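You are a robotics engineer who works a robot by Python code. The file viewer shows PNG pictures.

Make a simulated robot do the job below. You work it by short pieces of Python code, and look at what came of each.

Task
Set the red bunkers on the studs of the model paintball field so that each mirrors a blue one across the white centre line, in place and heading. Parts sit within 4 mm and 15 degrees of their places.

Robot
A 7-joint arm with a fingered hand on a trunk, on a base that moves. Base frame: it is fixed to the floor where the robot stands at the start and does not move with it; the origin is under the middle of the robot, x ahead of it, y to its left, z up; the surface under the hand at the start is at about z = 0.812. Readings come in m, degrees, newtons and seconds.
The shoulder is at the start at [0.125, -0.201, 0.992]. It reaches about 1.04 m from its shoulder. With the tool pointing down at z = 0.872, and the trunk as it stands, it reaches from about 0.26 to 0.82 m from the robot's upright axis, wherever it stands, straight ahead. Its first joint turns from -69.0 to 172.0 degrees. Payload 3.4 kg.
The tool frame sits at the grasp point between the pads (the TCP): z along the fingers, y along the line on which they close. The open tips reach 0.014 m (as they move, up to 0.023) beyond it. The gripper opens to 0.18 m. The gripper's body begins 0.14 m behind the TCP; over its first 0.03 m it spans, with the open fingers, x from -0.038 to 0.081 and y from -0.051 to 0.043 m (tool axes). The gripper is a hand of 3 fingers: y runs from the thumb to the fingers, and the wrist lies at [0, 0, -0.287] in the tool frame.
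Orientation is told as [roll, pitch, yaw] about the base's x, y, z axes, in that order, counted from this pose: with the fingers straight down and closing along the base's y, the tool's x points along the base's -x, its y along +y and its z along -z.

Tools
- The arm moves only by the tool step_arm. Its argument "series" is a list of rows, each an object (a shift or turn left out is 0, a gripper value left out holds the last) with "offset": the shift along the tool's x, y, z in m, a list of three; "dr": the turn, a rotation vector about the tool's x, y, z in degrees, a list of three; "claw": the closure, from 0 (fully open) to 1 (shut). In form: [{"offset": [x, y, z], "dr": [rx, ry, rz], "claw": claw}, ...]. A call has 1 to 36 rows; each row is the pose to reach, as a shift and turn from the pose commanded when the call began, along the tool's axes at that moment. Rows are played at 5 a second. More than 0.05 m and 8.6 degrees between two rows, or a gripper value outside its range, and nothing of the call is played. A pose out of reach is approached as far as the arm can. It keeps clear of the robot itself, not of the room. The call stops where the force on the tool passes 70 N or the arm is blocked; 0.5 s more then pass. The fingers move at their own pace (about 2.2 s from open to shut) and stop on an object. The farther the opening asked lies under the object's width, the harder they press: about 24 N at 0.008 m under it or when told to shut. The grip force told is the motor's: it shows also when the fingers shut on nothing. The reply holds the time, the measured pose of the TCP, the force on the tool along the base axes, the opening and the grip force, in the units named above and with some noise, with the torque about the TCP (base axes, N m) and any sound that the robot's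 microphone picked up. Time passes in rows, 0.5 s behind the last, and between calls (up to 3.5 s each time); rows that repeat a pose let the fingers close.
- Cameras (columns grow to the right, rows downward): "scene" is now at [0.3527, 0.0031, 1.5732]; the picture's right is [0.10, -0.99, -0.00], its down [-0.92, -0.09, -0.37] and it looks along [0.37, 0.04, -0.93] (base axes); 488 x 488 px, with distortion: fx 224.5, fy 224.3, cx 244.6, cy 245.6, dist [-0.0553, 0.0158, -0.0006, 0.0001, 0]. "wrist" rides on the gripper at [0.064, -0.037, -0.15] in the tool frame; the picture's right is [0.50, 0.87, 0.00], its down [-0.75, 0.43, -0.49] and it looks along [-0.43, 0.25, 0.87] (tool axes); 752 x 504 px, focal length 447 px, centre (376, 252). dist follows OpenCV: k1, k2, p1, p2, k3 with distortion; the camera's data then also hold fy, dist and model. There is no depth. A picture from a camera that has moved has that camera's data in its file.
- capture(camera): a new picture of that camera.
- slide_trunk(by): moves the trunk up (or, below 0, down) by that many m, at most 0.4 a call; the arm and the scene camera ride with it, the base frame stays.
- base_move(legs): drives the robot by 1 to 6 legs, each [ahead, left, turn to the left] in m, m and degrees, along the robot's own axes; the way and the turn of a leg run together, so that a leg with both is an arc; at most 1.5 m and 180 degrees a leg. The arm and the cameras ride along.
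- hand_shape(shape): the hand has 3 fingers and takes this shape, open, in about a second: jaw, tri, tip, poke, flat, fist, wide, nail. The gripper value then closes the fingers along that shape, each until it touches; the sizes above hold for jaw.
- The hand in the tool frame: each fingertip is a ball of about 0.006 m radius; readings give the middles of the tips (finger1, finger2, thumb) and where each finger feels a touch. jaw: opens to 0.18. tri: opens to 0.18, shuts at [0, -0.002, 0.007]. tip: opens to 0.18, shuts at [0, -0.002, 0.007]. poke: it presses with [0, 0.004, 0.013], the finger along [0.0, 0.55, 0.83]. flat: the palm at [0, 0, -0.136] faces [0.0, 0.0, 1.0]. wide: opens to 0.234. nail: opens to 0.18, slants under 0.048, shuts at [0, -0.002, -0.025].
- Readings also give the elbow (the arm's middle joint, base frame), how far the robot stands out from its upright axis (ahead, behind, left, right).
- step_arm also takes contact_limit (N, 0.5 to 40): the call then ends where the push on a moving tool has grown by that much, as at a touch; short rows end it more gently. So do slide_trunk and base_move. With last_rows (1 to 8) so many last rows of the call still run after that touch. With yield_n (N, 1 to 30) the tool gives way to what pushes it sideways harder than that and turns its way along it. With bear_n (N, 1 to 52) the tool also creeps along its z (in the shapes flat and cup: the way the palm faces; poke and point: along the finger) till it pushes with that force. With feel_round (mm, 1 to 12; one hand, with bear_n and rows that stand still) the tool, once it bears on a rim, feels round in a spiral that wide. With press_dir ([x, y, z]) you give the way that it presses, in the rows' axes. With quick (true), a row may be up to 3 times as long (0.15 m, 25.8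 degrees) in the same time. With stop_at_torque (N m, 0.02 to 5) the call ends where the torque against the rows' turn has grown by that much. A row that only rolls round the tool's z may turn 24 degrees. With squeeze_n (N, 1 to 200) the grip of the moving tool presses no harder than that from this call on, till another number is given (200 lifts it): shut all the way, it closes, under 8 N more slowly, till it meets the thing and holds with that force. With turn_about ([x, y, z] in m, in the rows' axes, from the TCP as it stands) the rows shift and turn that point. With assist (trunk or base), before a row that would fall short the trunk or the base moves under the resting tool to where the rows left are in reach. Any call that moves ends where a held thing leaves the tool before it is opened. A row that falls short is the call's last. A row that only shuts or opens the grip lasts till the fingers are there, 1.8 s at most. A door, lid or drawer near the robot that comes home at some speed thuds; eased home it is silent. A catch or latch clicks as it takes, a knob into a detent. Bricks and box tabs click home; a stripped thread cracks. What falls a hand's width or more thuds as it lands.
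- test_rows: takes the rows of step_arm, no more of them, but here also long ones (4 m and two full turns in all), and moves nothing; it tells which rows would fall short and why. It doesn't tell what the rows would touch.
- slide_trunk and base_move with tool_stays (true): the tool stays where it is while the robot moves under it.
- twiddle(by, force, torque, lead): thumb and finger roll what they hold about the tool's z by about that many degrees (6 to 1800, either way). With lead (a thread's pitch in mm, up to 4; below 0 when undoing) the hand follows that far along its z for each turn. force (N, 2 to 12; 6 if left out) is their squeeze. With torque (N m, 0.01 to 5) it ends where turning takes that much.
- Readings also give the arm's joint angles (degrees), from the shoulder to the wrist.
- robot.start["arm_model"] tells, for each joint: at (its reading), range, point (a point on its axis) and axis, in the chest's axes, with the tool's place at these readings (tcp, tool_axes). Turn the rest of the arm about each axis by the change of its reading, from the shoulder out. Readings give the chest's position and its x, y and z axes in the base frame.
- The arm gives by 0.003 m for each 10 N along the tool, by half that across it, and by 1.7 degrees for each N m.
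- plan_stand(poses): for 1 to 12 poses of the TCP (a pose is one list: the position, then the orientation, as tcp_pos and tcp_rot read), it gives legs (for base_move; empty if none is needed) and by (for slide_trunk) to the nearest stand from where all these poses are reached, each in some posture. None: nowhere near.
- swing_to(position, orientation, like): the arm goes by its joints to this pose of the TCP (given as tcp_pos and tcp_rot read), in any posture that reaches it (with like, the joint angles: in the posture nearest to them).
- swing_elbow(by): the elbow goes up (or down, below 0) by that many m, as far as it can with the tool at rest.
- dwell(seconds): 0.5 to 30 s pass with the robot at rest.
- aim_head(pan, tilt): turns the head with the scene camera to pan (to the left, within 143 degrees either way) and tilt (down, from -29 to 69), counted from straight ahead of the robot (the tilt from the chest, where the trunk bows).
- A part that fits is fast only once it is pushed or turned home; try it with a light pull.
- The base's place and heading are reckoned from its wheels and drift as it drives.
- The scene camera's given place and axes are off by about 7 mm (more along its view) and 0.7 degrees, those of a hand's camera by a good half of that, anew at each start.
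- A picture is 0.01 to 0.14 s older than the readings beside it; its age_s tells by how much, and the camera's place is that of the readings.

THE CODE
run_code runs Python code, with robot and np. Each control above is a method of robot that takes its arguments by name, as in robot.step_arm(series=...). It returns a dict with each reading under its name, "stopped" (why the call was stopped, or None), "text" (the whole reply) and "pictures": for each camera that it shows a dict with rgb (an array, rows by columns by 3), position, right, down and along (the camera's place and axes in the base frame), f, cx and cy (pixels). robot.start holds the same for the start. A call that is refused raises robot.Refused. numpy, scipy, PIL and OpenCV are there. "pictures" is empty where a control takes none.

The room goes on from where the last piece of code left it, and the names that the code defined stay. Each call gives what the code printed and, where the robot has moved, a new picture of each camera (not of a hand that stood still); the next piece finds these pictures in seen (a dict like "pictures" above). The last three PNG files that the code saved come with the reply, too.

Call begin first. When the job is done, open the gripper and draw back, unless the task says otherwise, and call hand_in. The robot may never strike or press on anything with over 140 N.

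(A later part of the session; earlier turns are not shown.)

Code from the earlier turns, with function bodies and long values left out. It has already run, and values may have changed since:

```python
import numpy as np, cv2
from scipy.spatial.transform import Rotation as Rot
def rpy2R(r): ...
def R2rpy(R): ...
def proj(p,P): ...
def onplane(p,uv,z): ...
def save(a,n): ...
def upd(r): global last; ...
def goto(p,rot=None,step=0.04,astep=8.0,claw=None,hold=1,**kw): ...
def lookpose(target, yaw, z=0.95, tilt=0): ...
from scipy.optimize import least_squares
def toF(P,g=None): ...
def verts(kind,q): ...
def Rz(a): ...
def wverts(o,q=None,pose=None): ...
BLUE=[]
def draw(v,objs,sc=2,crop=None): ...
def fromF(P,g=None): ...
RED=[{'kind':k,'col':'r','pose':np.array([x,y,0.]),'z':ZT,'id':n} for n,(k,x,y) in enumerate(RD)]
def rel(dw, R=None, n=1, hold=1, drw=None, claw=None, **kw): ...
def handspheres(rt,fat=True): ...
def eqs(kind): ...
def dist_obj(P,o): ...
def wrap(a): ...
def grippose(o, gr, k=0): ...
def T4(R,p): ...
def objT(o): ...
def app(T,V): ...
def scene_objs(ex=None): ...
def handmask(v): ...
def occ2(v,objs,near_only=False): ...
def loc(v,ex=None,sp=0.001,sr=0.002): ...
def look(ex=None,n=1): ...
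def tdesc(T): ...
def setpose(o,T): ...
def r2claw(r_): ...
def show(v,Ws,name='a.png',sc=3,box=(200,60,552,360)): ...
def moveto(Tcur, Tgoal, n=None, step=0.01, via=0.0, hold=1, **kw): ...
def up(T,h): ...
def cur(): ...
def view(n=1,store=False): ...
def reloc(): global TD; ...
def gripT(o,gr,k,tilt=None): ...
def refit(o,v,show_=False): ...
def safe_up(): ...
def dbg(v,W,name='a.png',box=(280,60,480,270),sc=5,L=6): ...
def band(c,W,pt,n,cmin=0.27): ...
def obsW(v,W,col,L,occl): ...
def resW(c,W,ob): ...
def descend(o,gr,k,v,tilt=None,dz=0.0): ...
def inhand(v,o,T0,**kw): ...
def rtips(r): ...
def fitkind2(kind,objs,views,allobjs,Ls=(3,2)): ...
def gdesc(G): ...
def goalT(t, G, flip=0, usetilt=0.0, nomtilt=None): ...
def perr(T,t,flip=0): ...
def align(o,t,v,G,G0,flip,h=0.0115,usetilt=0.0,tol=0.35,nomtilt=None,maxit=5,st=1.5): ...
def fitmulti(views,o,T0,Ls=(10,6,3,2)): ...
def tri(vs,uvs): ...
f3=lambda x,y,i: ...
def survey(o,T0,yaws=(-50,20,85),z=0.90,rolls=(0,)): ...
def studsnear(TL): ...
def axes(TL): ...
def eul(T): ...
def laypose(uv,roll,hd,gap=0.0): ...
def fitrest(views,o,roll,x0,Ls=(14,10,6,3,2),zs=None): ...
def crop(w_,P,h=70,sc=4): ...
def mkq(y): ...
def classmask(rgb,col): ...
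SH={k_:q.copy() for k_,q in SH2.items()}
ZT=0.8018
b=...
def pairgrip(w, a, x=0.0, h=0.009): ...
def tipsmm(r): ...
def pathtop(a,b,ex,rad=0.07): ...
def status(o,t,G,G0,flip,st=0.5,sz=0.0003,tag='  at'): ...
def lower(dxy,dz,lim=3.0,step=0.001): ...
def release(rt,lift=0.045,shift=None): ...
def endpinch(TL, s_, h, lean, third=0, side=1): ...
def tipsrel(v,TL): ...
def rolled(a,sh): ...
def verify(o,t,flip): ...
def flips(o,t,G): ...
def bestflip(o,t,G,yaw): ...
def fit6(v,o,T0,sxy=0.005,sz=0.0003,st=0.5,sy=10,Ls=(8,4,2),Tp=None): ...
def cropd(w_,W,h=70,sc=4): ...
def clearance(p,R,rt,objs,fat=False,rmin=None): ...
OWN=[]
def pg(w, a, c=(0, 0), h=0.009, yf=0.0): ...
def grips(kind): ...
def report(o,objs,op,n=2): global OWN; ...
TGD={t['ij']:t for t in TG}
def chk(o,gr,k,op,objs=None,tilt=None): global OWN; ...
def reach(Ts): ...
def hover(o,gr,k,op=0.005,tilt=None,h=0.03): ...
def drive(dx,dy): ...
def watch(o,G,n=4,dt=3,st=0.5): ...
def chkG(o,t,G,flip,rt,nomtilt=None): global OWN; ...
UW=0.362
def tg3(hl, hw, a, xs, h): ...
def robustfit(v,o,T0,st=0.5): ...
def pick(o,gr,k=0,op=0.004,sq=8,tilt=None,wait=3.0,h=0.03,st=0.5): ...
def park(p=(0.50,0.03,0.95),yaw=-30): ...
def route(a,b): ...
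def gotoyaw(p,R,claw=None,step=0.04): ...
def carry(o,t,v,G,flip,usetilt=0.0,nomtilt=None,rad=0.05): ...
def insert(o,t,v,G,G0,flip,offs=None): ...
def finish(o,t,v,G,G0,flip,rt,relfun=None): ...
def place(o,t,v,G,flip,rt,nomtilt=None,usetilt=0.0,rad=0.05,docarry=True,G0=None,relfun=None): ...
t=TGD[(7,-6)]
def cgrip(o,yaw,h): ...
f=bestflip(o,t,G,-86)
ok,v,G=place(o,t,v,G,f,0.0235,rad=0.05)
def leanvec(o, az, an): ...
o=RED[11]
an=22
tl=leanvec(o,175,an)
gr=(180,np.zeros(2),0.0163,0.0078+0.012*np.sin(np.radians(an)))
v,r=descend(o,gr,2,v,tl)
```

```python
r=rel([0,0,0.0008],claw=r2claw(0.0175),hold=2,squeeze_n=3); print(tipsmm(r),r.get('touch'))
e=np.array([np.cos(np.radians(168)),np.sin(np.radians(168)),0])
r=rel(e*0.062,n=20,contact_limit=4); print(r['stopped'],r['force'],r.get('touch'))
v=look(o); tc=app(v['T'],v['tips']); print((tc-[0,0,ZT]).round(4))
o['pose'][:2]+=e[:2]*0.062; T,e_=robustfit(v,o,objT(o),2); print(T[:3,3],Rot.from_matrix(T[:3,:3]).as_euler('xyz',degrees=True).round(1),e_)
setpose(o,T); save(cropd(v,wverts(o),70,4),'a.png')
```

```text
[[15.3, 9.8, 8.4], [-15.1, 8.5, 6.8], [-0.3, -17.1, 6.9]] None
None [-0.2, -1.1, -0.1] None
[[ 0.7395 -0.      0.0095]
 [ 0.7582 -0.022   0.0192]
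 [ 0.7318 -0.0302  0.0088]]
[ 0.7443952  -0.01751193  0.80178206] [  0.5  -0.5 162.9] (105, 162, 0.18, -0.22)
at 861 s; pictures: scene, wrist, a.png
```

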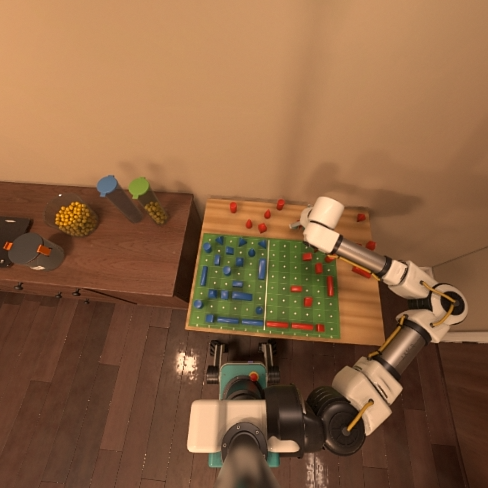

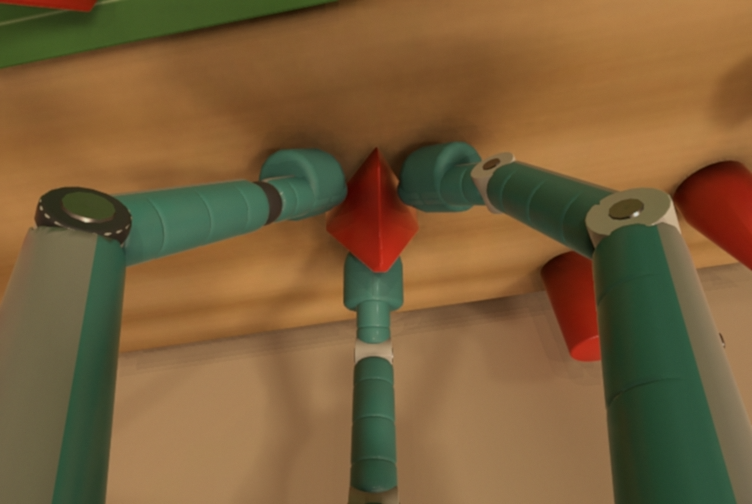

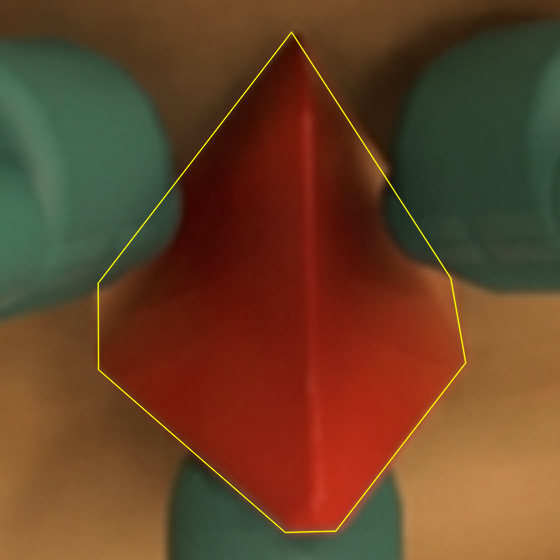

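```python
r=release(0.0215,lift=0.04); v=look(o); refit(o,v)
t=TGD[(8,-1)]
def chkG2(o,t,G,flip,rt,dz=0):
    global OWN
    Tg=up(goalT(t,G,flip,1.0),dz); OWN=[t]; c=clearance(Tg[:3,3],Tg[:3,:3],rt,scene_objs(o)); OWN=[]
    return R2rpy(Tg[:3,:3]).round().tolist(),c,reach([up(Tg,0.06),Tg])[:60]
for an in (0,4,6,8,10):
    gr=(180,np.zeros(2),0.0163,0.0078+0.008*np.sin(np.radians(an)))
    G=np.linalg.inv(gripT(o,gr,2,(0,an,0)))@objT(o)
    print(an,chk(o,gr,2,0.004,tilt=(0,an,0)),[chkG2(o,t,G,0,rt)[1] for rt in (0.015,0.0185,0.020)],chkG2(o,t,G,0,0.015)[::2])
```

```text
open [[19.2, 12.0, 7.9], [-18.5, 10.8, 6.8], [0.1, -22.5, 6.8]] None
  part 11 moved [-0.1  0.2] -0.0 (83, 139, 0.16, -0.22) studs 0 lm 2 dp [ 1.6  1.  -0.6]
0 ([0.0, 0.0, -47.0], (np.float64(49.0), 'board', 37), 'every row is in reach') [(np.float64(-1.0), 'bdor(8, 1)', 153), (np.float64(-2.9), 'bdor(8, 1)', 151), (np.float64(-3.9), 'bdor(8, 1)', 150)] ([0.0, 0.0, 55.0], 'every row is in reach')
4 ([2.0, -3.0, -47.0], (np.float64(47.2), 'board', 42), 'every row is in reach') [(np.float64(2.7), 'bdor(8, 1)', 153), (np.float64(0.3), 'bdor(8, 1)', 151), (np.float64(-0.7), 'bdor(8, 1)', 150)] ([2.0, -3.0, 55.0], 'every row is in reach')
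6 ([3.0, -5.0, -47.0], (np.float64(46.3), 'board', 45), 'every row is in reach') [(np.float64(4.4), 'bdor(8, 1)', 153), (np.float64(1.9), 'bdor(8, 1)', 151), (np.float64(0.9), 'bdor(8, 1)', 150)] ([3.0, -5.0, 55.0], 'every row is in reach')
8 ([4.0, -7.0, -47.0], (np.float64(45.2), 'board', 48), 'every row is in reach') [(np.float64(5.9), 'bdor(8, 1)', 153), (np.float64(3.6), 'bdor(8, 1)', 151), (np.float64(2.6), 'bdor(8, 1)', 150)] ([4.0, -7.0, 55.0], 'every row is in reach')
10 ([5.0, -9.0, -47.0], (np.float64(44.1), 'board', 52), 'every row is in reach') [(np.float64(7.5), 'bdor(8, 1)', 153), (np.float64(5.1), 'bdor(8, 1)', 151), (np.float64(4.0), 'bdor(8, 1)', 150)] ([5.0, -9.0, 55.0], 'every row is in reach')
at 864 s; pictures: scene, wrist
```

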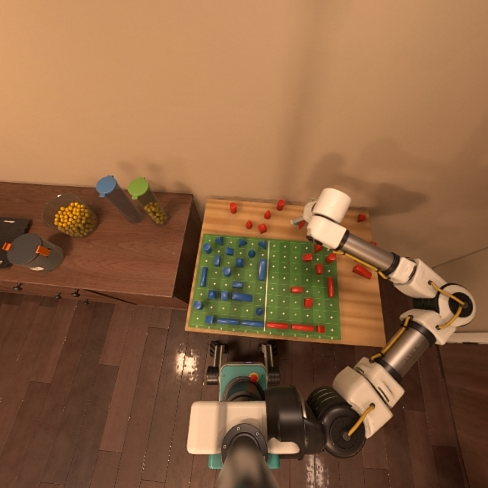

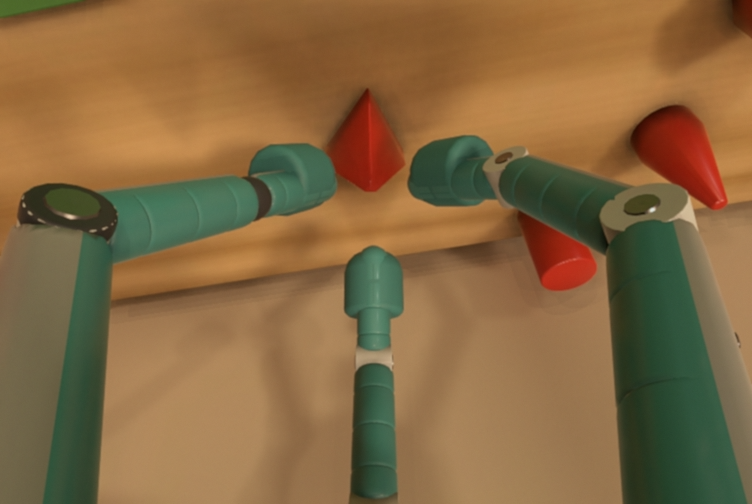

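```python
an=8; gr=(180,np.zeros(2),0.0163,0.0078+0.008*np.sin(np.radians(an)))
v,G,ok=pick(o,gr,2,op=0.004,tilt=(0,an,0))
print(((app(np.linalg.inv(G),v['tips']))*1000).round(1))
```

```text
part 11 moved [0.34 0.07] -0.3 (98, 112, 0.04, 0.12) studs 0 lm 2 dp [ 0.2  2.8 -1.3]
  part 11 moved [-0.02  0.13] 0.9 (87, 136, 0.06, 0.08) studs 0 lm 2 dp [0.6 3.4 0.5]
  off [-1.5 -0.1 31. ] tips r [20.9 21.4 20.7]
  down: stop None off [ 1.  -0.1  0.7] None
  part 11 moved [-0.25 -0.19] -0.2 (90, 159, 0.17, 0.25) studs 0 lm 1 dp [-0.3  1.7 -0.2]
  shut [[12.5, 7.5, 7.0], [-13.2, 8.2, 7.5], [-0.8, -15.2, 7.6]] 8.1 [True, True, True]
  lower: stopped in row 5: the force on the tool changed by as much as was asked; the commanded pose now lies on the row's line, as far along as the tool got [-0.1, -0.3, 2.2] []
  grip [  0.2  -0.5 -15.3] tilt 8.0 hd -150.1 (81, 159, 0.11, 0.2) [0.2, 0.01, 2.15] dp [0.2 2.5 0.4]
  hold [ -0.3  -0.8 -15.2] tilt 7.6 hd -150.2 (73, 159, 0.15, 0.2) [[12.5, 7.5, 7.0], [-13.2, 8.2, 7.5], [-0.8, -15.2, 7.6]] 8.2
  hold [ -0.3  -0.7 -15.2] tilt 7.4 hd -150.1 (77, 159, 0.13, 0.16) [[12.5, 7.5, 7.0], [-13.2, 8.2, 7.5], [-0.8, -15.2, 7.6]] 8.3
  drift 0.1 OK
[[  7.5 -13.1   7.4]
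 [-15.   -0.8   9.7]
 [  7.2  13.2   6.6]]
at 885 s; pictures: scene, wrist, a.png
```

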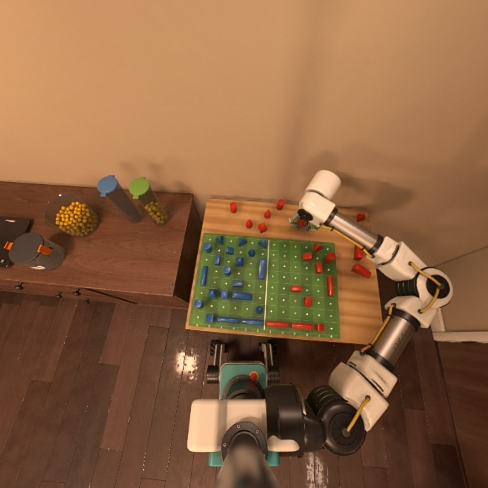

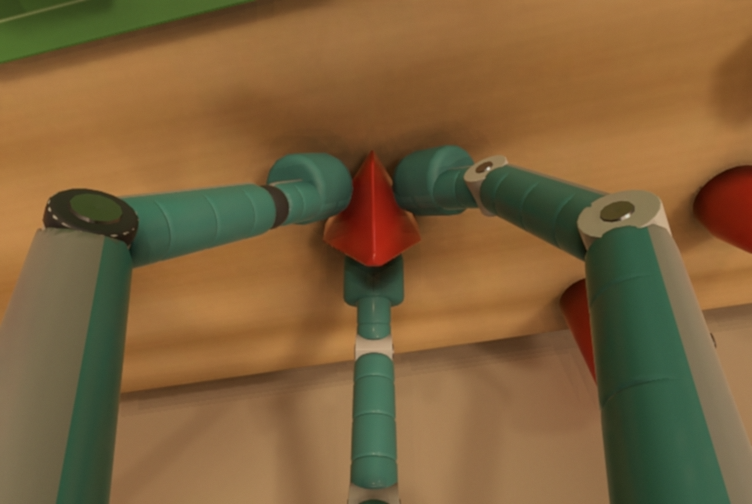

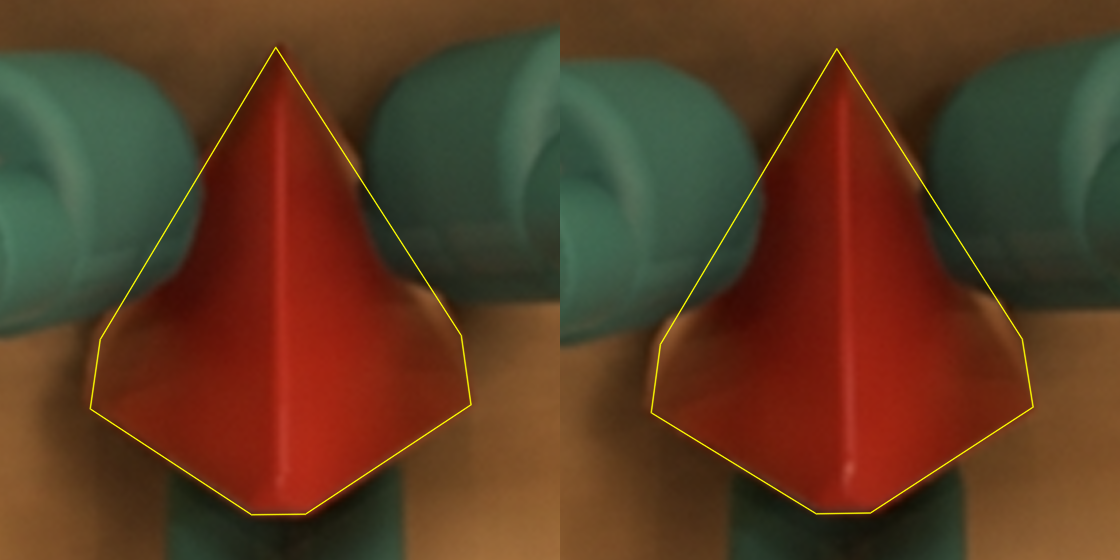

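```python
print(chkG2(o,t,G,0,0.0185))
ok,v,G=place(o,t,v,G,0,0.0185,usetilt=1.0,rad=0.05)
b=[b for b in BLUE if tuple(b['ij'])==(8,1)][0]; save(draw(v,[b,o],2),'a.png')
```

```text
([4.0, -6.0, 55.0], (np.float64(3.2), 'bdor(8, 1)', 150), 'every row is in reach')
  carry height 50
Traceback (most recent call last):
  File "code114", line 2, in <module>
    ok,v,G=place(o,t,v,G,0,0.0185,usetilt=1.0,rad=0.05)
           ~~~~~^^^^^^^^^^^^^^^^^^^^^^^^^^^^^^^^^^^^^^^
  File "code87", line 24, in place
    if docarry: v,G=carry(o,t,v,G,flip,usetilt,nomtilt,rad)
                    ~~~~~^^^^^^^^^^^^^^^^^^^^^^^^^^^^^^^^^^
  File "code85", line 25, in carry
    r=gotoyaw([Tg[0,3],Tg[1,3],Tg[2,3]+zb-ZB],Tg[:3,:3],step=0.02); assert not r['stopped'],r['text']
                                                                           ^^^^^^^^^^^^^^^^
AssertionError: time: 890.4
tcp_pos: [0.6488, 0.0938, 0.8773]
tcp_rot: [4.2, -6.2, 49.9]
force: [0.0, 0.4, -0.2]
moment: [0.02, -0.01, -0.03]
finger_gap: 0.0022
finger_force: 0.1
shape: tip
fingertips: [[0.0056, 0.0029, 0.0069], [-0.006, 0.0029, 0.0087], [-0.0004, -0.0091, 0.0072]]
joint angles: [114.2, 44.8, -78.7, 112.7, 103.4, -96.1, -70.1]
elbow: [0.4297, -0.2292, 1.0821]
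joints allow a turn about the tool's z of: [250.0, -100.0]
trunk travel left (down, up): [-0.145, 0.397]
robot x, y, heading: [0.0312, 0.2184, -0.1]
stands out: [0.67, 0.283, 0.266, 0.528]
chest position: [0.124, 0.2177, 1.0395]
chest axes: [[0.9584, 0.0017, -0.2856], [-0.0006, 1.0, 0.0041], [0.2856, -0.0038, 0.9584]]
head pan, tilt: [-0.1, 68.0]
stopped in row 14: the held thing left the tool; the commanded pose is now the measured one
at 890 s; pictures: scene, wrist
```

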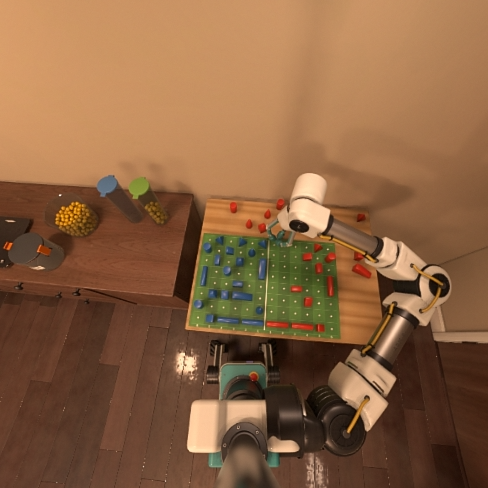

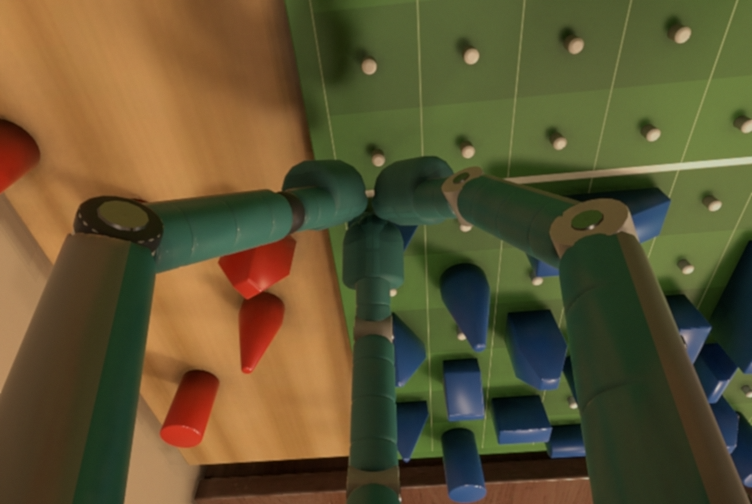

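```python
r=rel([0,0,0.07],n=4,claw=0.3)
p,R=lookpose(np.array([0.70,0.02,ZT]),-20,0.97,0); print(p); r=gotoyaw(p,R)
v=look(o,2); save(draw(v,[b for b in RED+BLUE if b is not o],2),'a.png')
```

```text
[0.5952041  0.00157445 0.97      ]
at 895 s; pictures: scene, wrist, a.png
```

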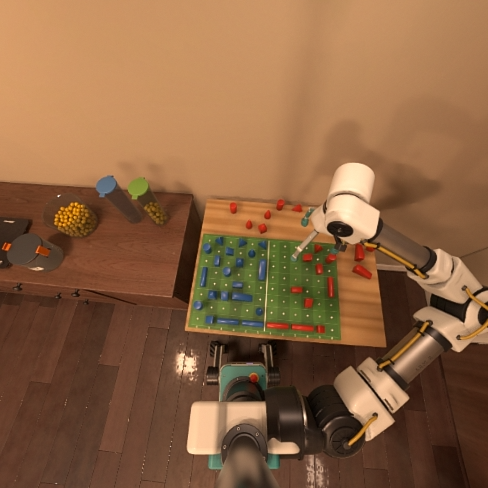

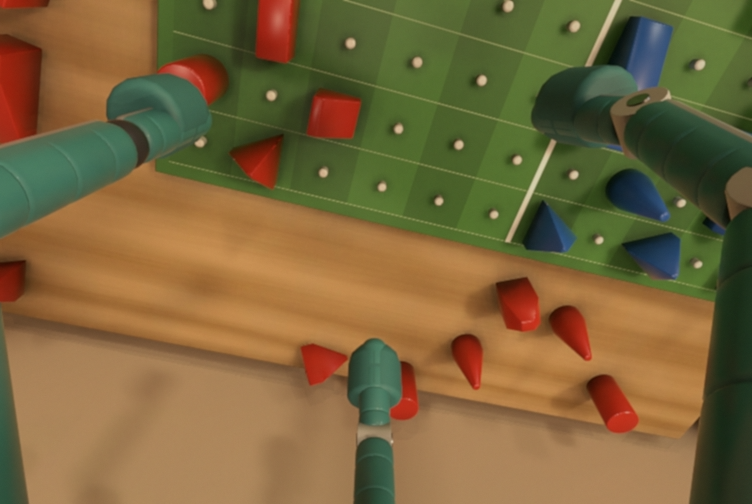

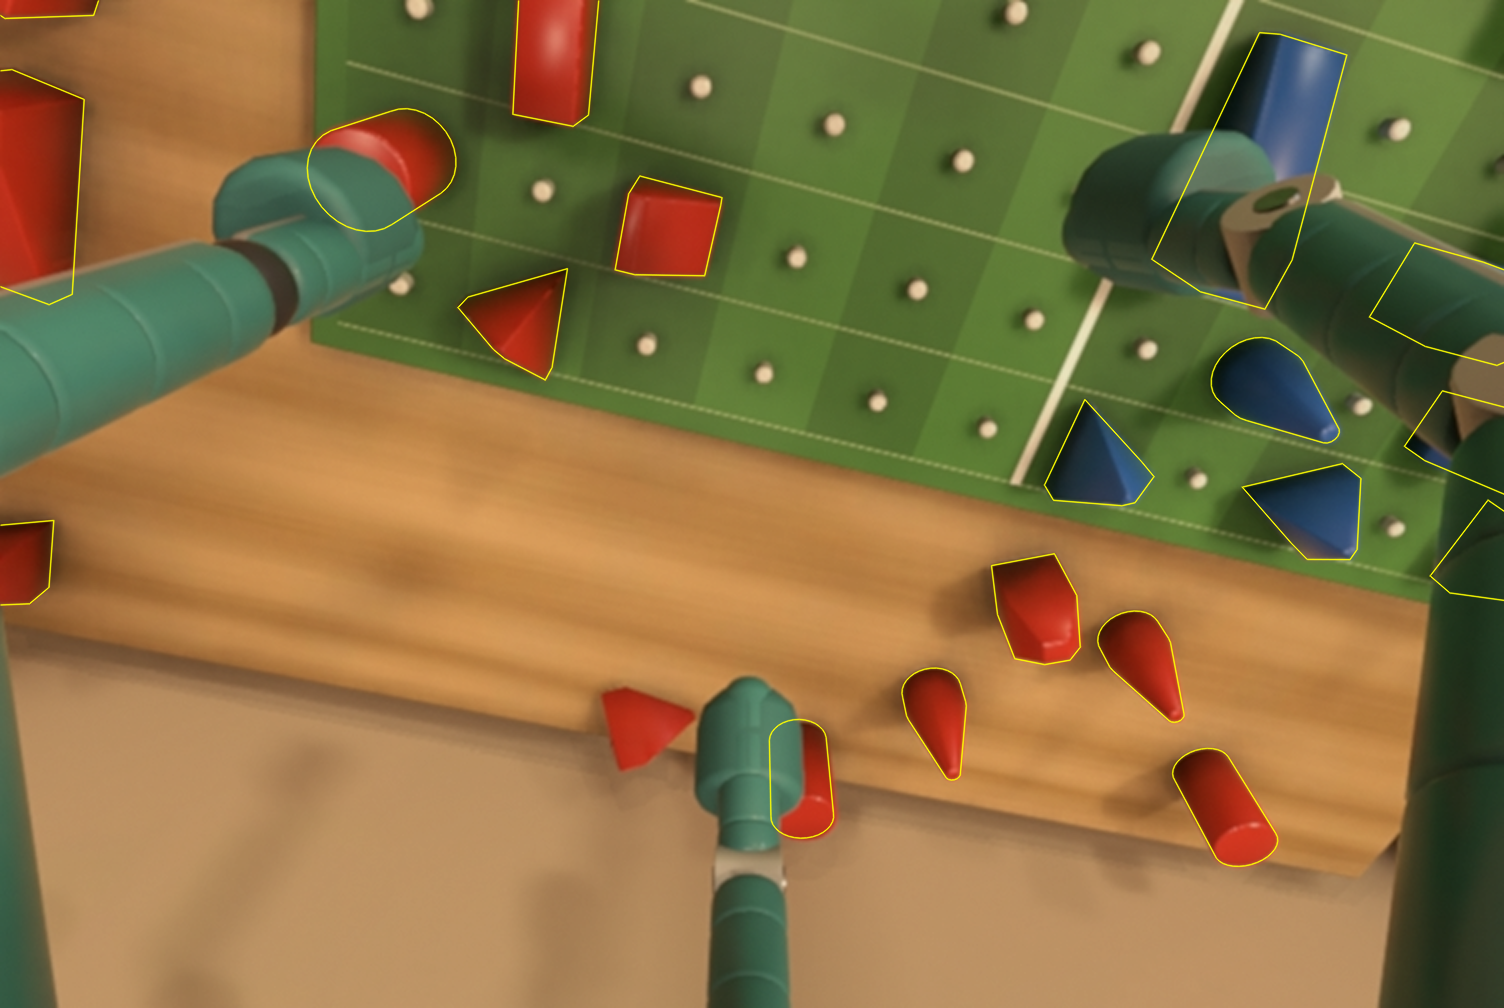

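```python
o['held']=False
p0=onplane(v['cam'],np.array([322.,360.]),ZT+0.01); print(p0,toF(p0))
o['pose'][:2]=p0[:2]
LV=[]
for yaw in (-75,-30,15):
    p,R=lookpose(p0,yaw,0.90,0); c=clearance(p,R,0.06,[]); print(yaw,toF(p).round(3),c)
    if c[2]<8: p=p-np.array([1,-0.085,0])*(8-c[2])/1000
    r=gotoyaw(p,R,claw=0.5); LV.append(look(o,2))
ims=[]
for w_ in LV:
    u=proj(w_['cam'],p0).round().astype(int); ims.append(cv2.resize(w_['rgb'][u[1]-60:u[1]+60,u[0]-60:u[0]+60],(480,480),interpolation=cv2.INTER_CUBIC))
save(np.hstack(ims),'a.png')
```

```text
[ 0.81624286 -0.00873836  0.8118    ] [ 0.32421498 -0.11393771  0.8118    ]
-75 [ 0.278 -0.075  0.9  ] (50.0, None, 16)
-30 [ 0.263 -0.119  0.9  ] (50.0, None, 12)
15 [ 0.285 -0.161  0.9  ] (50.0, None, 17)
at 908 s; pictures: scene, wrist, a.png
```

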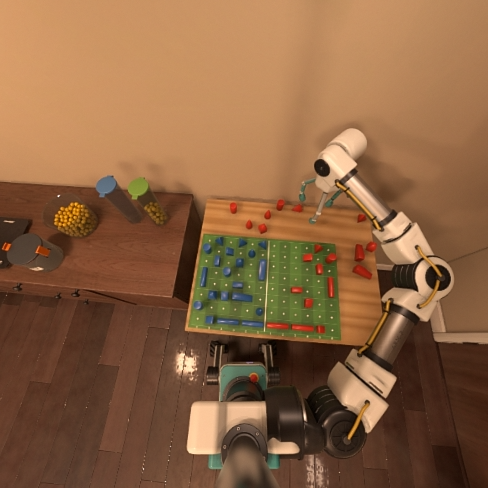

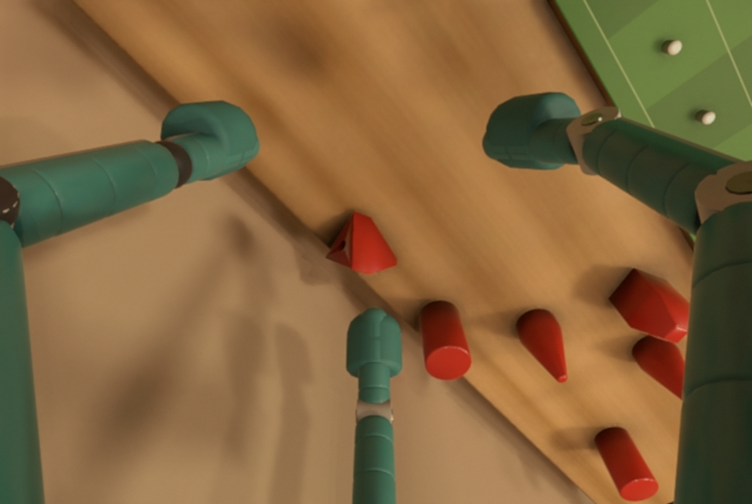

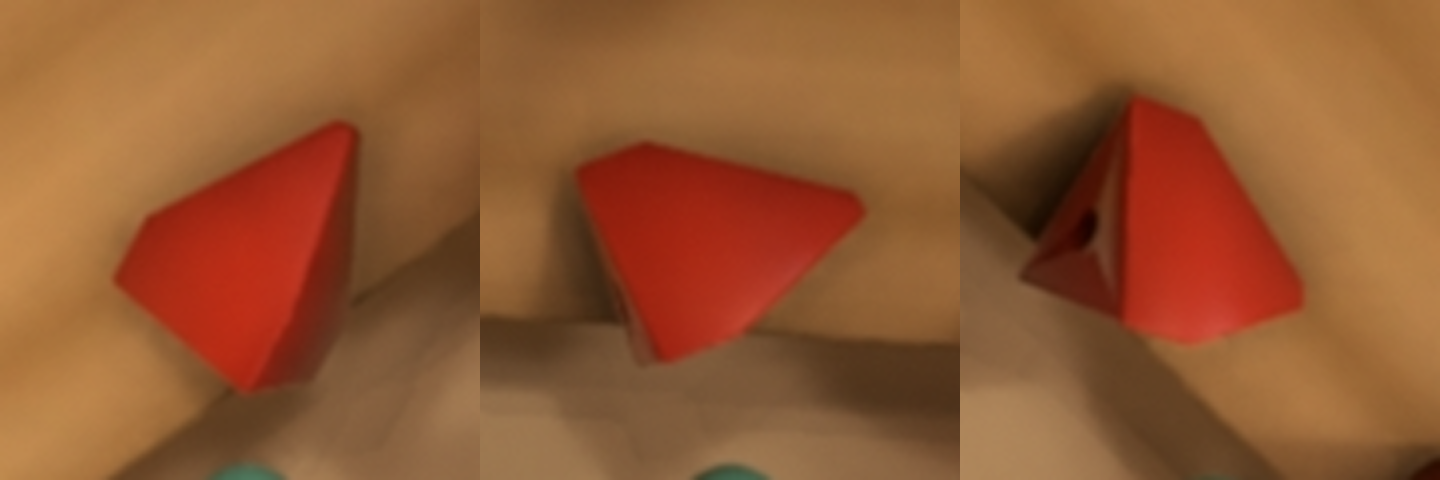

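```python
V=verts('dor',SH['dor'])
def lieT(x,y,hd,pitch=18.8):
    # apex toward azimuth hd; the part's +x vertex up
    R=Rz(np.radians(hd))@Rot.from_euler('y',pitch,degrees=True).as_matrix()@np.array([[0,0,1.],[0,-1,0],[1,0,0]])
    return T4(R,[x,y,ZT-(V@R.T)[:,2].min()])
def fitlie(LV,x0,pitch=18.8,Ls=(14,10,6,3,2)):
    x=np.array(x0,float)
    for L in Ls:
        OB=[(w_['cam'],obsW(w_,app(lieT(*x,pitch),V),'r',L,occ2(w_,[b for b in scene_objs(o) if b['col']=='r'],True))) for w_ in LV]; OB=[a for a in OB if a[1] is not None]
        so=least_squares(lambda x: np.concatenate([resW(c,app(lieT(*x,pitch),V),e) for c,e in OB]),x,loss='soft_l1',f_scale=1.0,x_scale=[0.001,0.001,2]); x=so.x
    return x,(int(np.sum(np.abs(so.fun)<0.8)),round(float(np.median(np.abs(so.fun))),2))
for pt in (18.8,0):
  for hd in (90,110):
    x,e=fitlie(LV,[p0[0]+0.003,p0[1]-0.012,hd],pt); print(pt,hd,x.round(4),e)
x,e=fitlie(LV,[p0[0]+0.003,p0[1]-0.012,100]); TL=lieT(*x); W=app(TL,V); print((toF(W)*1000-[0,0,ZT*1000]).round(1))
save(np.hstack([cropd(w_,W,60,4) for w_ in LV]),'a.png')
```

```text
18.8 90 [ 8.249000e-01 -2.290000e-02  1.029484e+02] (130, 0.7)
18.8 110 [ 8.249000e-01 -2.290000e-02  1.029501e+02] (130, 0.7)
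0 90 [ 8.265000e-01 -2.360000e-02  1.082066e+02] (99, 0.68)
0 110 [ 8.265000e-01 -2.360000e-02  1.081892e+02] (99, 0.69)
[[ 331.9 -120.9   33.6]
 [ 352.4 -125.     3.8]
 [ 317.7 -136.1    3.8]
 [ 328.5 -110.3   29.8]
 [ 349.  -114.3    0. ]
 [ 314.3 -125.5    0. ]
 [ 322.5  -91.4    3.5]
 [ 324.9  -91.9    0. ]
 [ 320.8  -93.2    0. ]]
at 908 s; pictures: a.png
```

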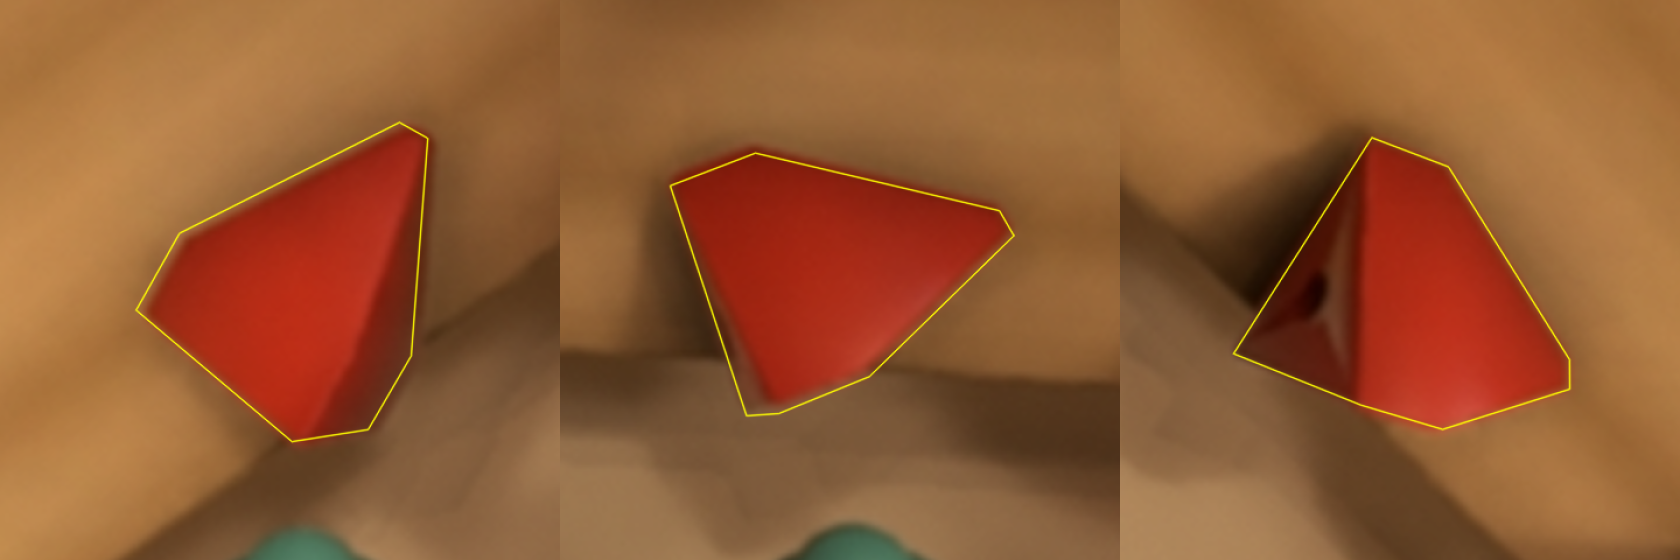

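```python
from scipy.spatial import ConvexHull
def sdist(P,W):
    # distance of points to the convex hull of W (plane bound, refined by the edges)
    H=ConvexHull(W); d=P@H.equations[:,:3].T+H.equations[:,3]; j=d.argmax(1); dm=d.max(1)
    Q=P-dm[:,None]*H.equations[j,:3]; ins=(Q@H.equations[:,:3].T+H.equations[:,3]).max(1)<2e-4
    E=np.unique(np.sort(np.concatenate([H.simplices[:,[0,1]],H.simplices[:,[1,2]],H.simplices[:,[0,2]]]),1),axis=0); A=W[E[:,0]]; B=W[E[:,1]]-A
    f=np.clip(((P[:,None]-A)*B).sum(-1)/(B*B).sum(-1),0,1); de=np.linalg.norm(P[:,None]-A-f[...,None]*B,axis=-1).min(1)
    return np.where(ins|(dm<0),dm,de)
def leanR(yaw,az,an): return Rot.from_rotvec(np.radians(an)*np.array([-np.sin(np.radians(az)),np.cos(np.radians(az)),0])).as_matrix()@rpy2R([0,0,yaw])
def handinfo(T,rt,W):
    S=handspheres(rt,False); P=app(T,S[:,:3]); n=(len(S)-6)//3; d=sdist(P,W)-S[:,3]
    return np.array([d[i*n:(i+1)*n].min() for i in range(3)])*1000,(P[:,2]-S[:,3]-ZT).min()*1000,(UW-toF(P)[:,0]-S[:,3]).min()*1000,P[[0,n,2*n]]
W=app(TL,V); com=app(TL,np.array([[0,0,0.0135]]))[0]; print(toF(com))
res=[]
for yaw in (-5,5,13,25,35):
  for an in (22,26,30):
    for az in (175,195,215):
      for rt in (0.022,0.025,0.028):
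        R=leanR(yaw,az,an)
        def mk(x):
            tp=handspheres(rt,False); z=(tp[:,:3]@R.T)[:,2]-tp[:,3]; return T4(R,[com[0]+x[0],com[1]+x[1],ZT-z.min()+0.001])
        def f(x):
            c=np.min([handinfo(up(mk(x),h),rt,W)[0] for h in (0,0.006,0.012)],0); return -c.min()
        from scipy.optimize import minimize
        so=minimize(lambda x:f(x/1000),[-3,0],method='Nelder-Mead',options=dict(xatol=0.3,fatol=0.1,initial_simplex=[[-3,0],[0,0],[-3,3]])); T=mk(so.x/1000); c,tb,wl,tp=handinfo(T,rt,W)
        if wl>5 and -so.fun>1.5: res.append((tp[:,2].max(),yaw,an,az,rt,T,c,wl,tp))
res.sort(key=lambda a:a[0])
for a in res[:8]: print(a[1:5],a[6].round(1),round(a[7]),(toF(a[8])*1000-[0,0,ZT*1000]).round().tolist())
```

```text
[ 0.33010047 -0.11516191  0.81120109]
(25, 22, 175, 0.022) [4.  4.2 4. ] 17 [[307.0, -117.0, 8.0], [338.0, -98.0, 20.0], [338.0, -136.0, 20.0]]
(13, 22, 215, 0.022) [3.5 3.6 3.3] 7 [[308.0, -114.0, 8.0], [343.0, -104.0, 21.0], [336.0, -139.0, 10.0]]
(35, 22, 175, 0.022) [3.  3.  2.9] 14 [[307.0, -120.0, 8.0], [335.0, -96.0, 19.0], [341.0, -133.0, 21.0]]
(35, 22, 195, 0.022) [3. 3. 3.] 14 [[307.0, -120.0, 8.0], [334.0, -97.0, 21.0], [341.0, -134.0, 19.0]]
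(13, 22, 175, 0.022) [4.6 4.4 4.3] 14 [[307.0, -113.0, 8.0], [341.0, -101.0, 22.0], [333.0, -138.0, 19.0]]
(25, 22, 175, 0.025) [7.  7.1 7.1] 16 [[304.0, -117.0, 8.0], [339.0, -95.0, 22.0], [339.0, -139.0, 22.0]]
(5, 22, 175, 0.022) [4.2 4.  4.3] 10 [[308.0, -110.0, 8.0], [343.0, -104.0, 22.0], [331.0, -140.0, 17.0]]
(5, 22, 195, 0.022) [3.6 3.8 3.7] 8 [[309.0, -110.0, 8.0], [344.0, -105.0, 22.0], [332.0, -140.0, 13.0]]
at 908 s; pictures: none, as the robot has not moved
```

```python
res=[]
for yaw in (15,20,25,30):
  for an in (14,16,18):
    for az in (165,175):
      for rt in (0.0215,):
        R=leanR(yaw,az,an)
        so=minimize(lambda x:f(x/1000),[-3,0],method='Nelder-Mead',options=dict(xatol=0.3,fatol=0.1,initial_simplex=[[-3,0],[0,0],[-3,3]])); T=mk(so.x/1000); c,tb,wl,tp=handinfo(T,rt,W)
        if wl>4 and -so.fun>1.5: res.append((tp[:,2].max(),yaw,an,az,rt,T,c,wl,tp))
res.sort(key=lambda a:a[0])
for a in res[:12]: print(a[1:5],a[6].round(1),round(a[7]),(toF(a[8])*1000-[0,0,ZT*1000]).round().tolist(),clearance(a[5][:3,3],a[5][:3,:3],a[4],scene_objs(o)))
```

```text
(25, 14, 175, 0.0215) [2.9 3.  3.1] 12 [[308.0, -117.0, 8.0], [339.0, -99.0, 16.0], [339.0, -136.0, 16.0]] (np.float64(23.0), 'rcan14', 12)
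(20, 14, 165, 0.0215) [3.2 3.3 3.4] 7 [[308.0, -116.0, 8.0], [341.0, -100.0, 15.0], [338.0, -137.0, 16.0]] (np.float64(23.8), 'rcan14', 7)
(20, 14, 175, 0.0215) [3.3 3.5 3.1] 8 [[308.0, -115.0, 8.0], [341.0, -100.0, 16.0], [338.0, -137.0, 15.0]] (np.float64(25.8), 'rcan14', 8)
(30, 14, 175, 0.0215) [2.5 2.7 2.6] 8 [[308.0, -119.0, 8.0], [338.0, -98.0, 15.0], [341.0, -135.0, 16.0]] (np.float64(20.1), 'rcan14', 8)
(25, 14, 165, 0.0215) [2.8 3.  3.1] 11 [[308.0, -117.0, 8.0], [340.0, -99.0, 15.0], [339.0, -136.0, 16.0]] (np.float64(20.7), 'rcan14', 11)
(30, 14, 165, 0.0215) [2.6 2.4 2.5] 8 [[308.0, -119.0, 8.0], [338.0, -98.0, 14.0], [341.0, -135.0, 17.0]] (np.float64(17.6), 'rcan14', 8)
(15, 16, 165, 0.0215) [3.6 3.6 3.6] 6 [[308.0, -114.0, 8.0], [342.0, -101.0, 17.0], [335.0, -138.0, 17.0]] (np.float64(26.6), 'rcan14', 6)
(25, 16, 175, 0.0215) [3.1 3.2 3.1] 16 [[308.0, -117.0, 8.0], [339.0, -99.0, 17.0], [339.0, -136.0, 17.0]] (np.float64(22.9), 'rcan14', 16)
(20, 16, 165, 0.0215) [3.3 3.3 3.8] 10 [[308.0, -116.0, 8.0], [341.0, -100.0, 16.0], [337.0, -137.0, 17.0]] (np.float64(23.5), 'rcan14', 10)
(20, 16, 175, 0.0215) [3.3 3.5 3.5] 11 [[308.0, -116.0, 8.0], [341.0, -100.0, 17.0], [337.0, -137.0, 16.0]] (np.float64(26.0), 'rcan14', 11)
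(30, 16, 175, 0.0215) [2.8 2.7 2.7] 11 [[308.0, -119.0, 8.0], [337.0, -98.0, 16.0], [340.0, -135.0, 17.0]] (np.float64(20.0), 'rcan14', 11)
(15, 16, 175, 0.0215) [3.5 3.7 3.5] 7 [[308.0, -114.0, 8.0], [342.0, -101.0, 18.0], [336.0, -138.0, 16.0]] (np.float64(28.8), 'rcan14', 7)
at 908 s; pictures: none, as the robot has not moved
```

```python
R=leanR(25,175,15); rt=0.0215
so=minimize(lambda x:f(x/1000),[-3,0],method='Nelder-Mead',options=dict(xatol=0.3,fatol=0.1,initial_simplex=[[-3,0],[0,0],[-3,3]])); TC=mk(so.x/1000); GL=np.linalg.inv(TL)@TC
r=upd(robot.step_arm(series=[{'claw':r2claw(rt)}]*3))
r=goto(up(TC,0.075)[:3,3]-[0.004,0,0],R,step=0.02)
for h in (0.04,0.022):
    v=look(o); r=moveto(v['T'],up(TL@GL,h),step=0.008,contact_limit=3); assert not r['stopped']
    v=look(o,2); x,e=fitlie([v],x,Ls=(6,3,2)); TL=lieT(*x); print(x.round(4),e,((v['T']-TL@GL)[:3,3]*1000).round(1),v['nl'],(v['dp'][:3]*1000).round(1))
save(cropd(v,app(TL,V),70,4),'a.png')
```

```text
[ 8.229000e-01 -2.400000e-02  1.014873e+02] (71, 0.26) [ 0.4 -1.3 40.4] 2 [-2.9  1.7 -0.9]
[ 8.231000e-01 -2.380000e-02  1.018962e+02] (90, 0.15) [-0.2  0.2 21.3] 2 [-1.   0.6 -1.4]
at 917 s; pictures: scene, wrist, a.png
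```

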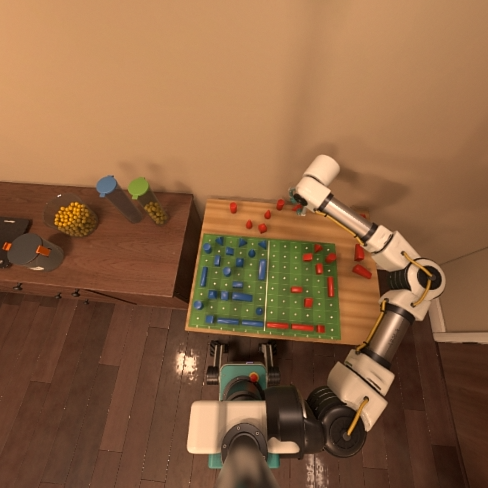

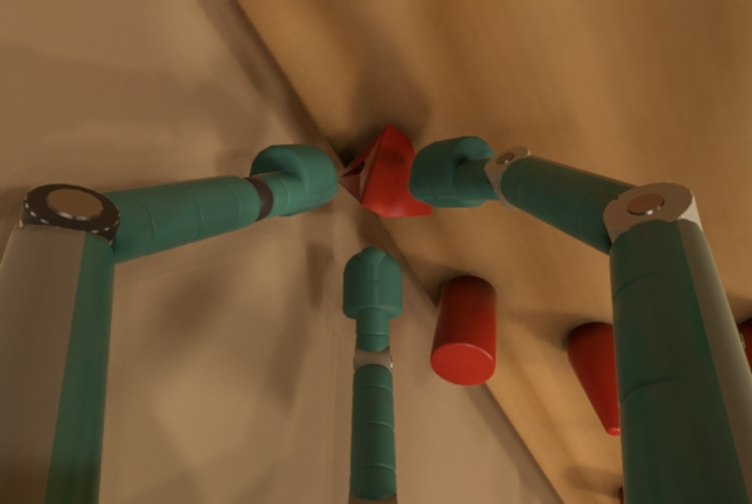

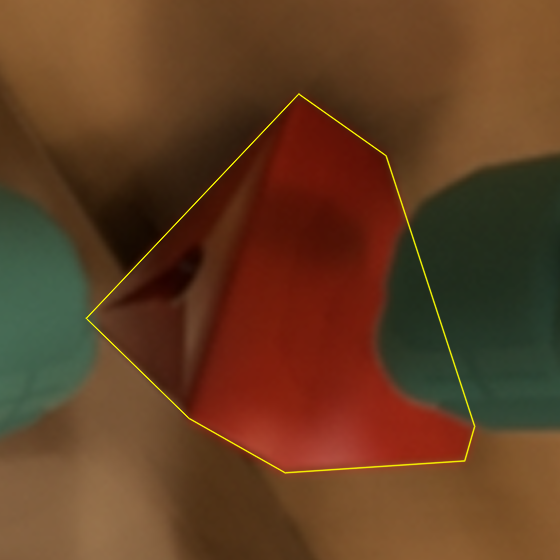

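```python
r=moveto(v['T'],up(TL@GL,0.0005),step=0.003,contact_limit=3); print(r['stopped'],r.get('touch'))
v=look(o); x,e=fitlie([v],x,Ls=(6,3,2)); TL=lieT(*x); print(x.round(4),e,((v['T']-TL@GL)[:3,3]*1000).round(1),handinfo(v['T'],0.0215,app(TL,V))[:3])
r=upd(robot.step_arm(series=[{'claw':r2claw(0.0193)}]*2)); print(tipsmm(r),r.get('touch'))
e_=np.array([np.cos(np.radians(172)),np.sin(np.radians(172)),0])
r=rel(e_*0.02,n=8,contact_limit=4); print(r['stopped'],r['force'],r.get('touch'))
v=look(o); x,e=fitlie([v],x+np.r_[e_[:2]*0.019,0]); TL=lieT(*x); print(x.round(4),e,((v['T']-TL@GL)[:3,3]*1000).round(1))
save(cropd(v,app(TL,V),70,4),'a.png')
```

```text
None None
[ 8.233000e-01 -2.380000e-02  1.019741e+02] (91, 0.2) [ 0.1 -0.8  0.1] (array([2.75009101, 2.80445879, 3.86289496]), np.float64(1.0636176750944415), np.float64(14.136299418600515))
[[15.6, 8.8, 7.1], [-16.5, 9.6, 6.9], [0.6, -18.9, 7.0]] None
None [-0.5, 0.8, 1.4] None
[ 8.102000e-01 -2.270000e-02  1.063312e+02] (87, 0.2) [-5.2  2.1  1. ]
at 922 s; pictures: scene, wrist, a.png
```

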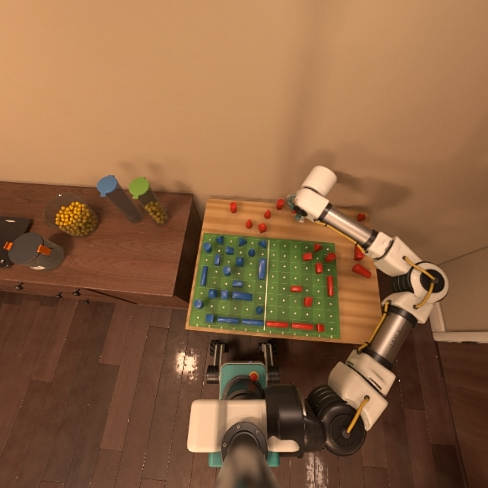

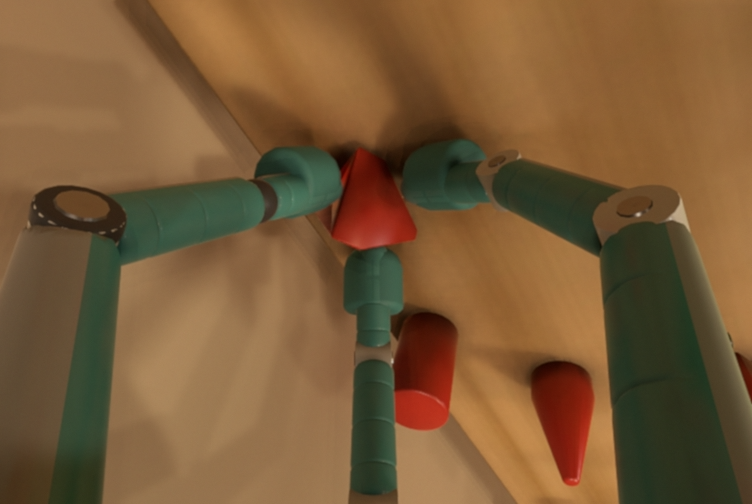

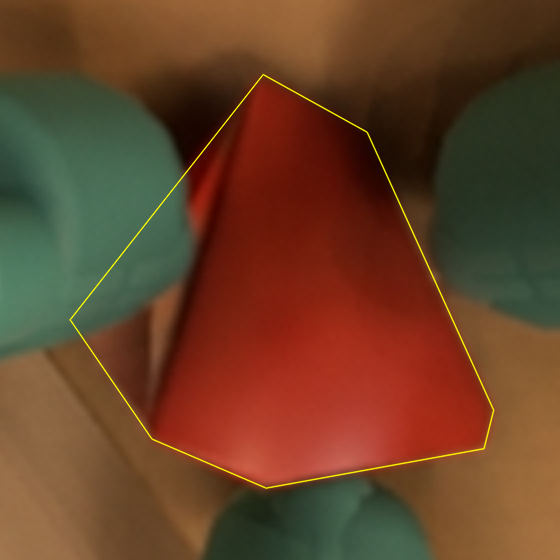

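```python
def pinchG(psi,a=0.007,b=0.008,rt=None):
    # tool pose in the part frame: the pair on the two upper skirt faces, thumb idle on the base side
    y=(0.0105+0.0062-0.5*b)/0.866; rt=y/0.866
    w=np.array([np.sin(np.radians(psi)),0,np.cos(np.radians(psi))]); z=-w; ty=-np.array([np.cos(np.radians(psi)),0,-np.sin(np.radians(psi))]); R=np.c_[np.cross(ty,z),ty,z]
    return T4(R,np.array([b,0,a])-R@np.array([0,rt/2,0.007])),rt
def rotB(TL,phi):
    # part turned about its lower base edge, phi from lying on the skirt face
    hd=np.degrees(np.arctan2(TL[1,2],TL[0,2])); T=lieT(TL[0,3],TL[1,3],hd,-phi); B=np.array([[-0.0105,0,0]]); T[:2,3]+=(app(TL,B)-app(T,B))[0,:2]; return T
for (u_,v_,A) in [(0.265,-0.27,85),(0.265,-0.27,110),(0.275,-0.25,130),(0.30,-0.15,175)]:
  p_=fromF([u_,v_,ZT]); Tl=lieT(p_[0],p_[1],A)
  for psi in (44,50):
    Gp,rp=pinchG(psi); T1=Tl@Gp; T2=rotB(Tl,62)@Gp
    print(u_,v_,A,psi,round(rp,4),R2rpy(T1[:3,:3]).round(),[np.round(q,1).tolist() for q in handinfo(T1,rp+0.003,app(Tl,V))[:3]],[np.round(q,1).tolist() for q in handinfo(T2,rp,app(rotB(Tl,62),V))[:3]],clearance(T1[:3,3],T1[:3,:3],rp+0.003,scene_objs(o)))
    print('    ',reach([up(T2,0.05),up(T1,0.05),T1,rotB(Tl,20)@Gp,T2])[:200])
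```

```text
0.265 -0.27 85 44 0.0169 [-65.   0.  -5.] [[0.9, 0.9, 7.7], 10.7, 32.2] [[-0.8, -0.8, 4.9], 0.9, 33.8] (np.float64(28.6), 'board', 32)
     every row is in reach
0.265 -0.27 85 50 0.0169 [-59.   0.  -5.] [[1.0, 1.0, 8.7], 10.8, 32.2] [[-0.8, -0.8, 5.9], -1.6, 33.8] (np.float64(33.9), 'board', 32)
     every row is in reach
0.265 -0.27 110 44 0.0169 [-65.   0.  20.] [[0.9, 0.9, 7.7], 10.7, 76.6] [[-0.8, -0.8, 4.9], 0.9, -11.3] (np.float64(11.4), 'board', 77)
     every row is in reach
0.265 -0.27 110 50 0.0169 [-59.   0.  20.] [[1.0, 1.0, 8.7], 10.8, 75.8] [[-0.8, -0.8, 5.9], -1.6, -24.8] (np.float64(19.4), 'rdor(8, -5)', 76)
     every row is in reach
0.275 -0.25 130 44 0.0169 [-65.   0.  40.] [[0.9, 0.9, 7.7], 10.7, 74.7] [[-0.8, -0.8, 4.9], 0.9, -53.9] (np.float64(4.1), 'rdor(8, -5)', 75)
     every row is in reach
0.275 -0.25 130 50 0.0169 [-59.   0.  40.] [[1.0, 1.0, 8.7], 10.8, 74.8] [[-0.8, -0.8, 5.9], -1.6, -76.6] (np.float64(14.7), 'rdor(8, -5)', 75)
     every row is in reach
0.3 -0.15 175 44 0.0169 [-65.   0.  85.] [[0.9, 0.9, 7.7], 10.7, 52.1] [[-0.8, -0.8, 4.9], 0.9, -112.7] (np.float64(25.3), 'board', 52)
     would fall short: row 5 (row 5: the arm is stretched; short by 0.004 m and 5.0 degrees; the last pose is in reach with the trunk moved by -0.05 m; with assist the robot looks for a place from which th
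0.3 -0.15 175 50 0.0169 [-59.  -0.  85.] [[1.0, 1.0, 8.7], 10.8, 49.5] [[-0.8, -0.8, 5.9], -1.6, -144.8] (np.float64(33.4), 'board', 49)
     would fall short: row 5, 6, 18 (row 5: joint 6 at its end (1 is at the shoulder); short by 0.011 m and 14.0 degrees; the last pose is in reach with the trunk moved by -0.1 m; with assist the robot loo
at 922 s; pictures: scene, wrist
```

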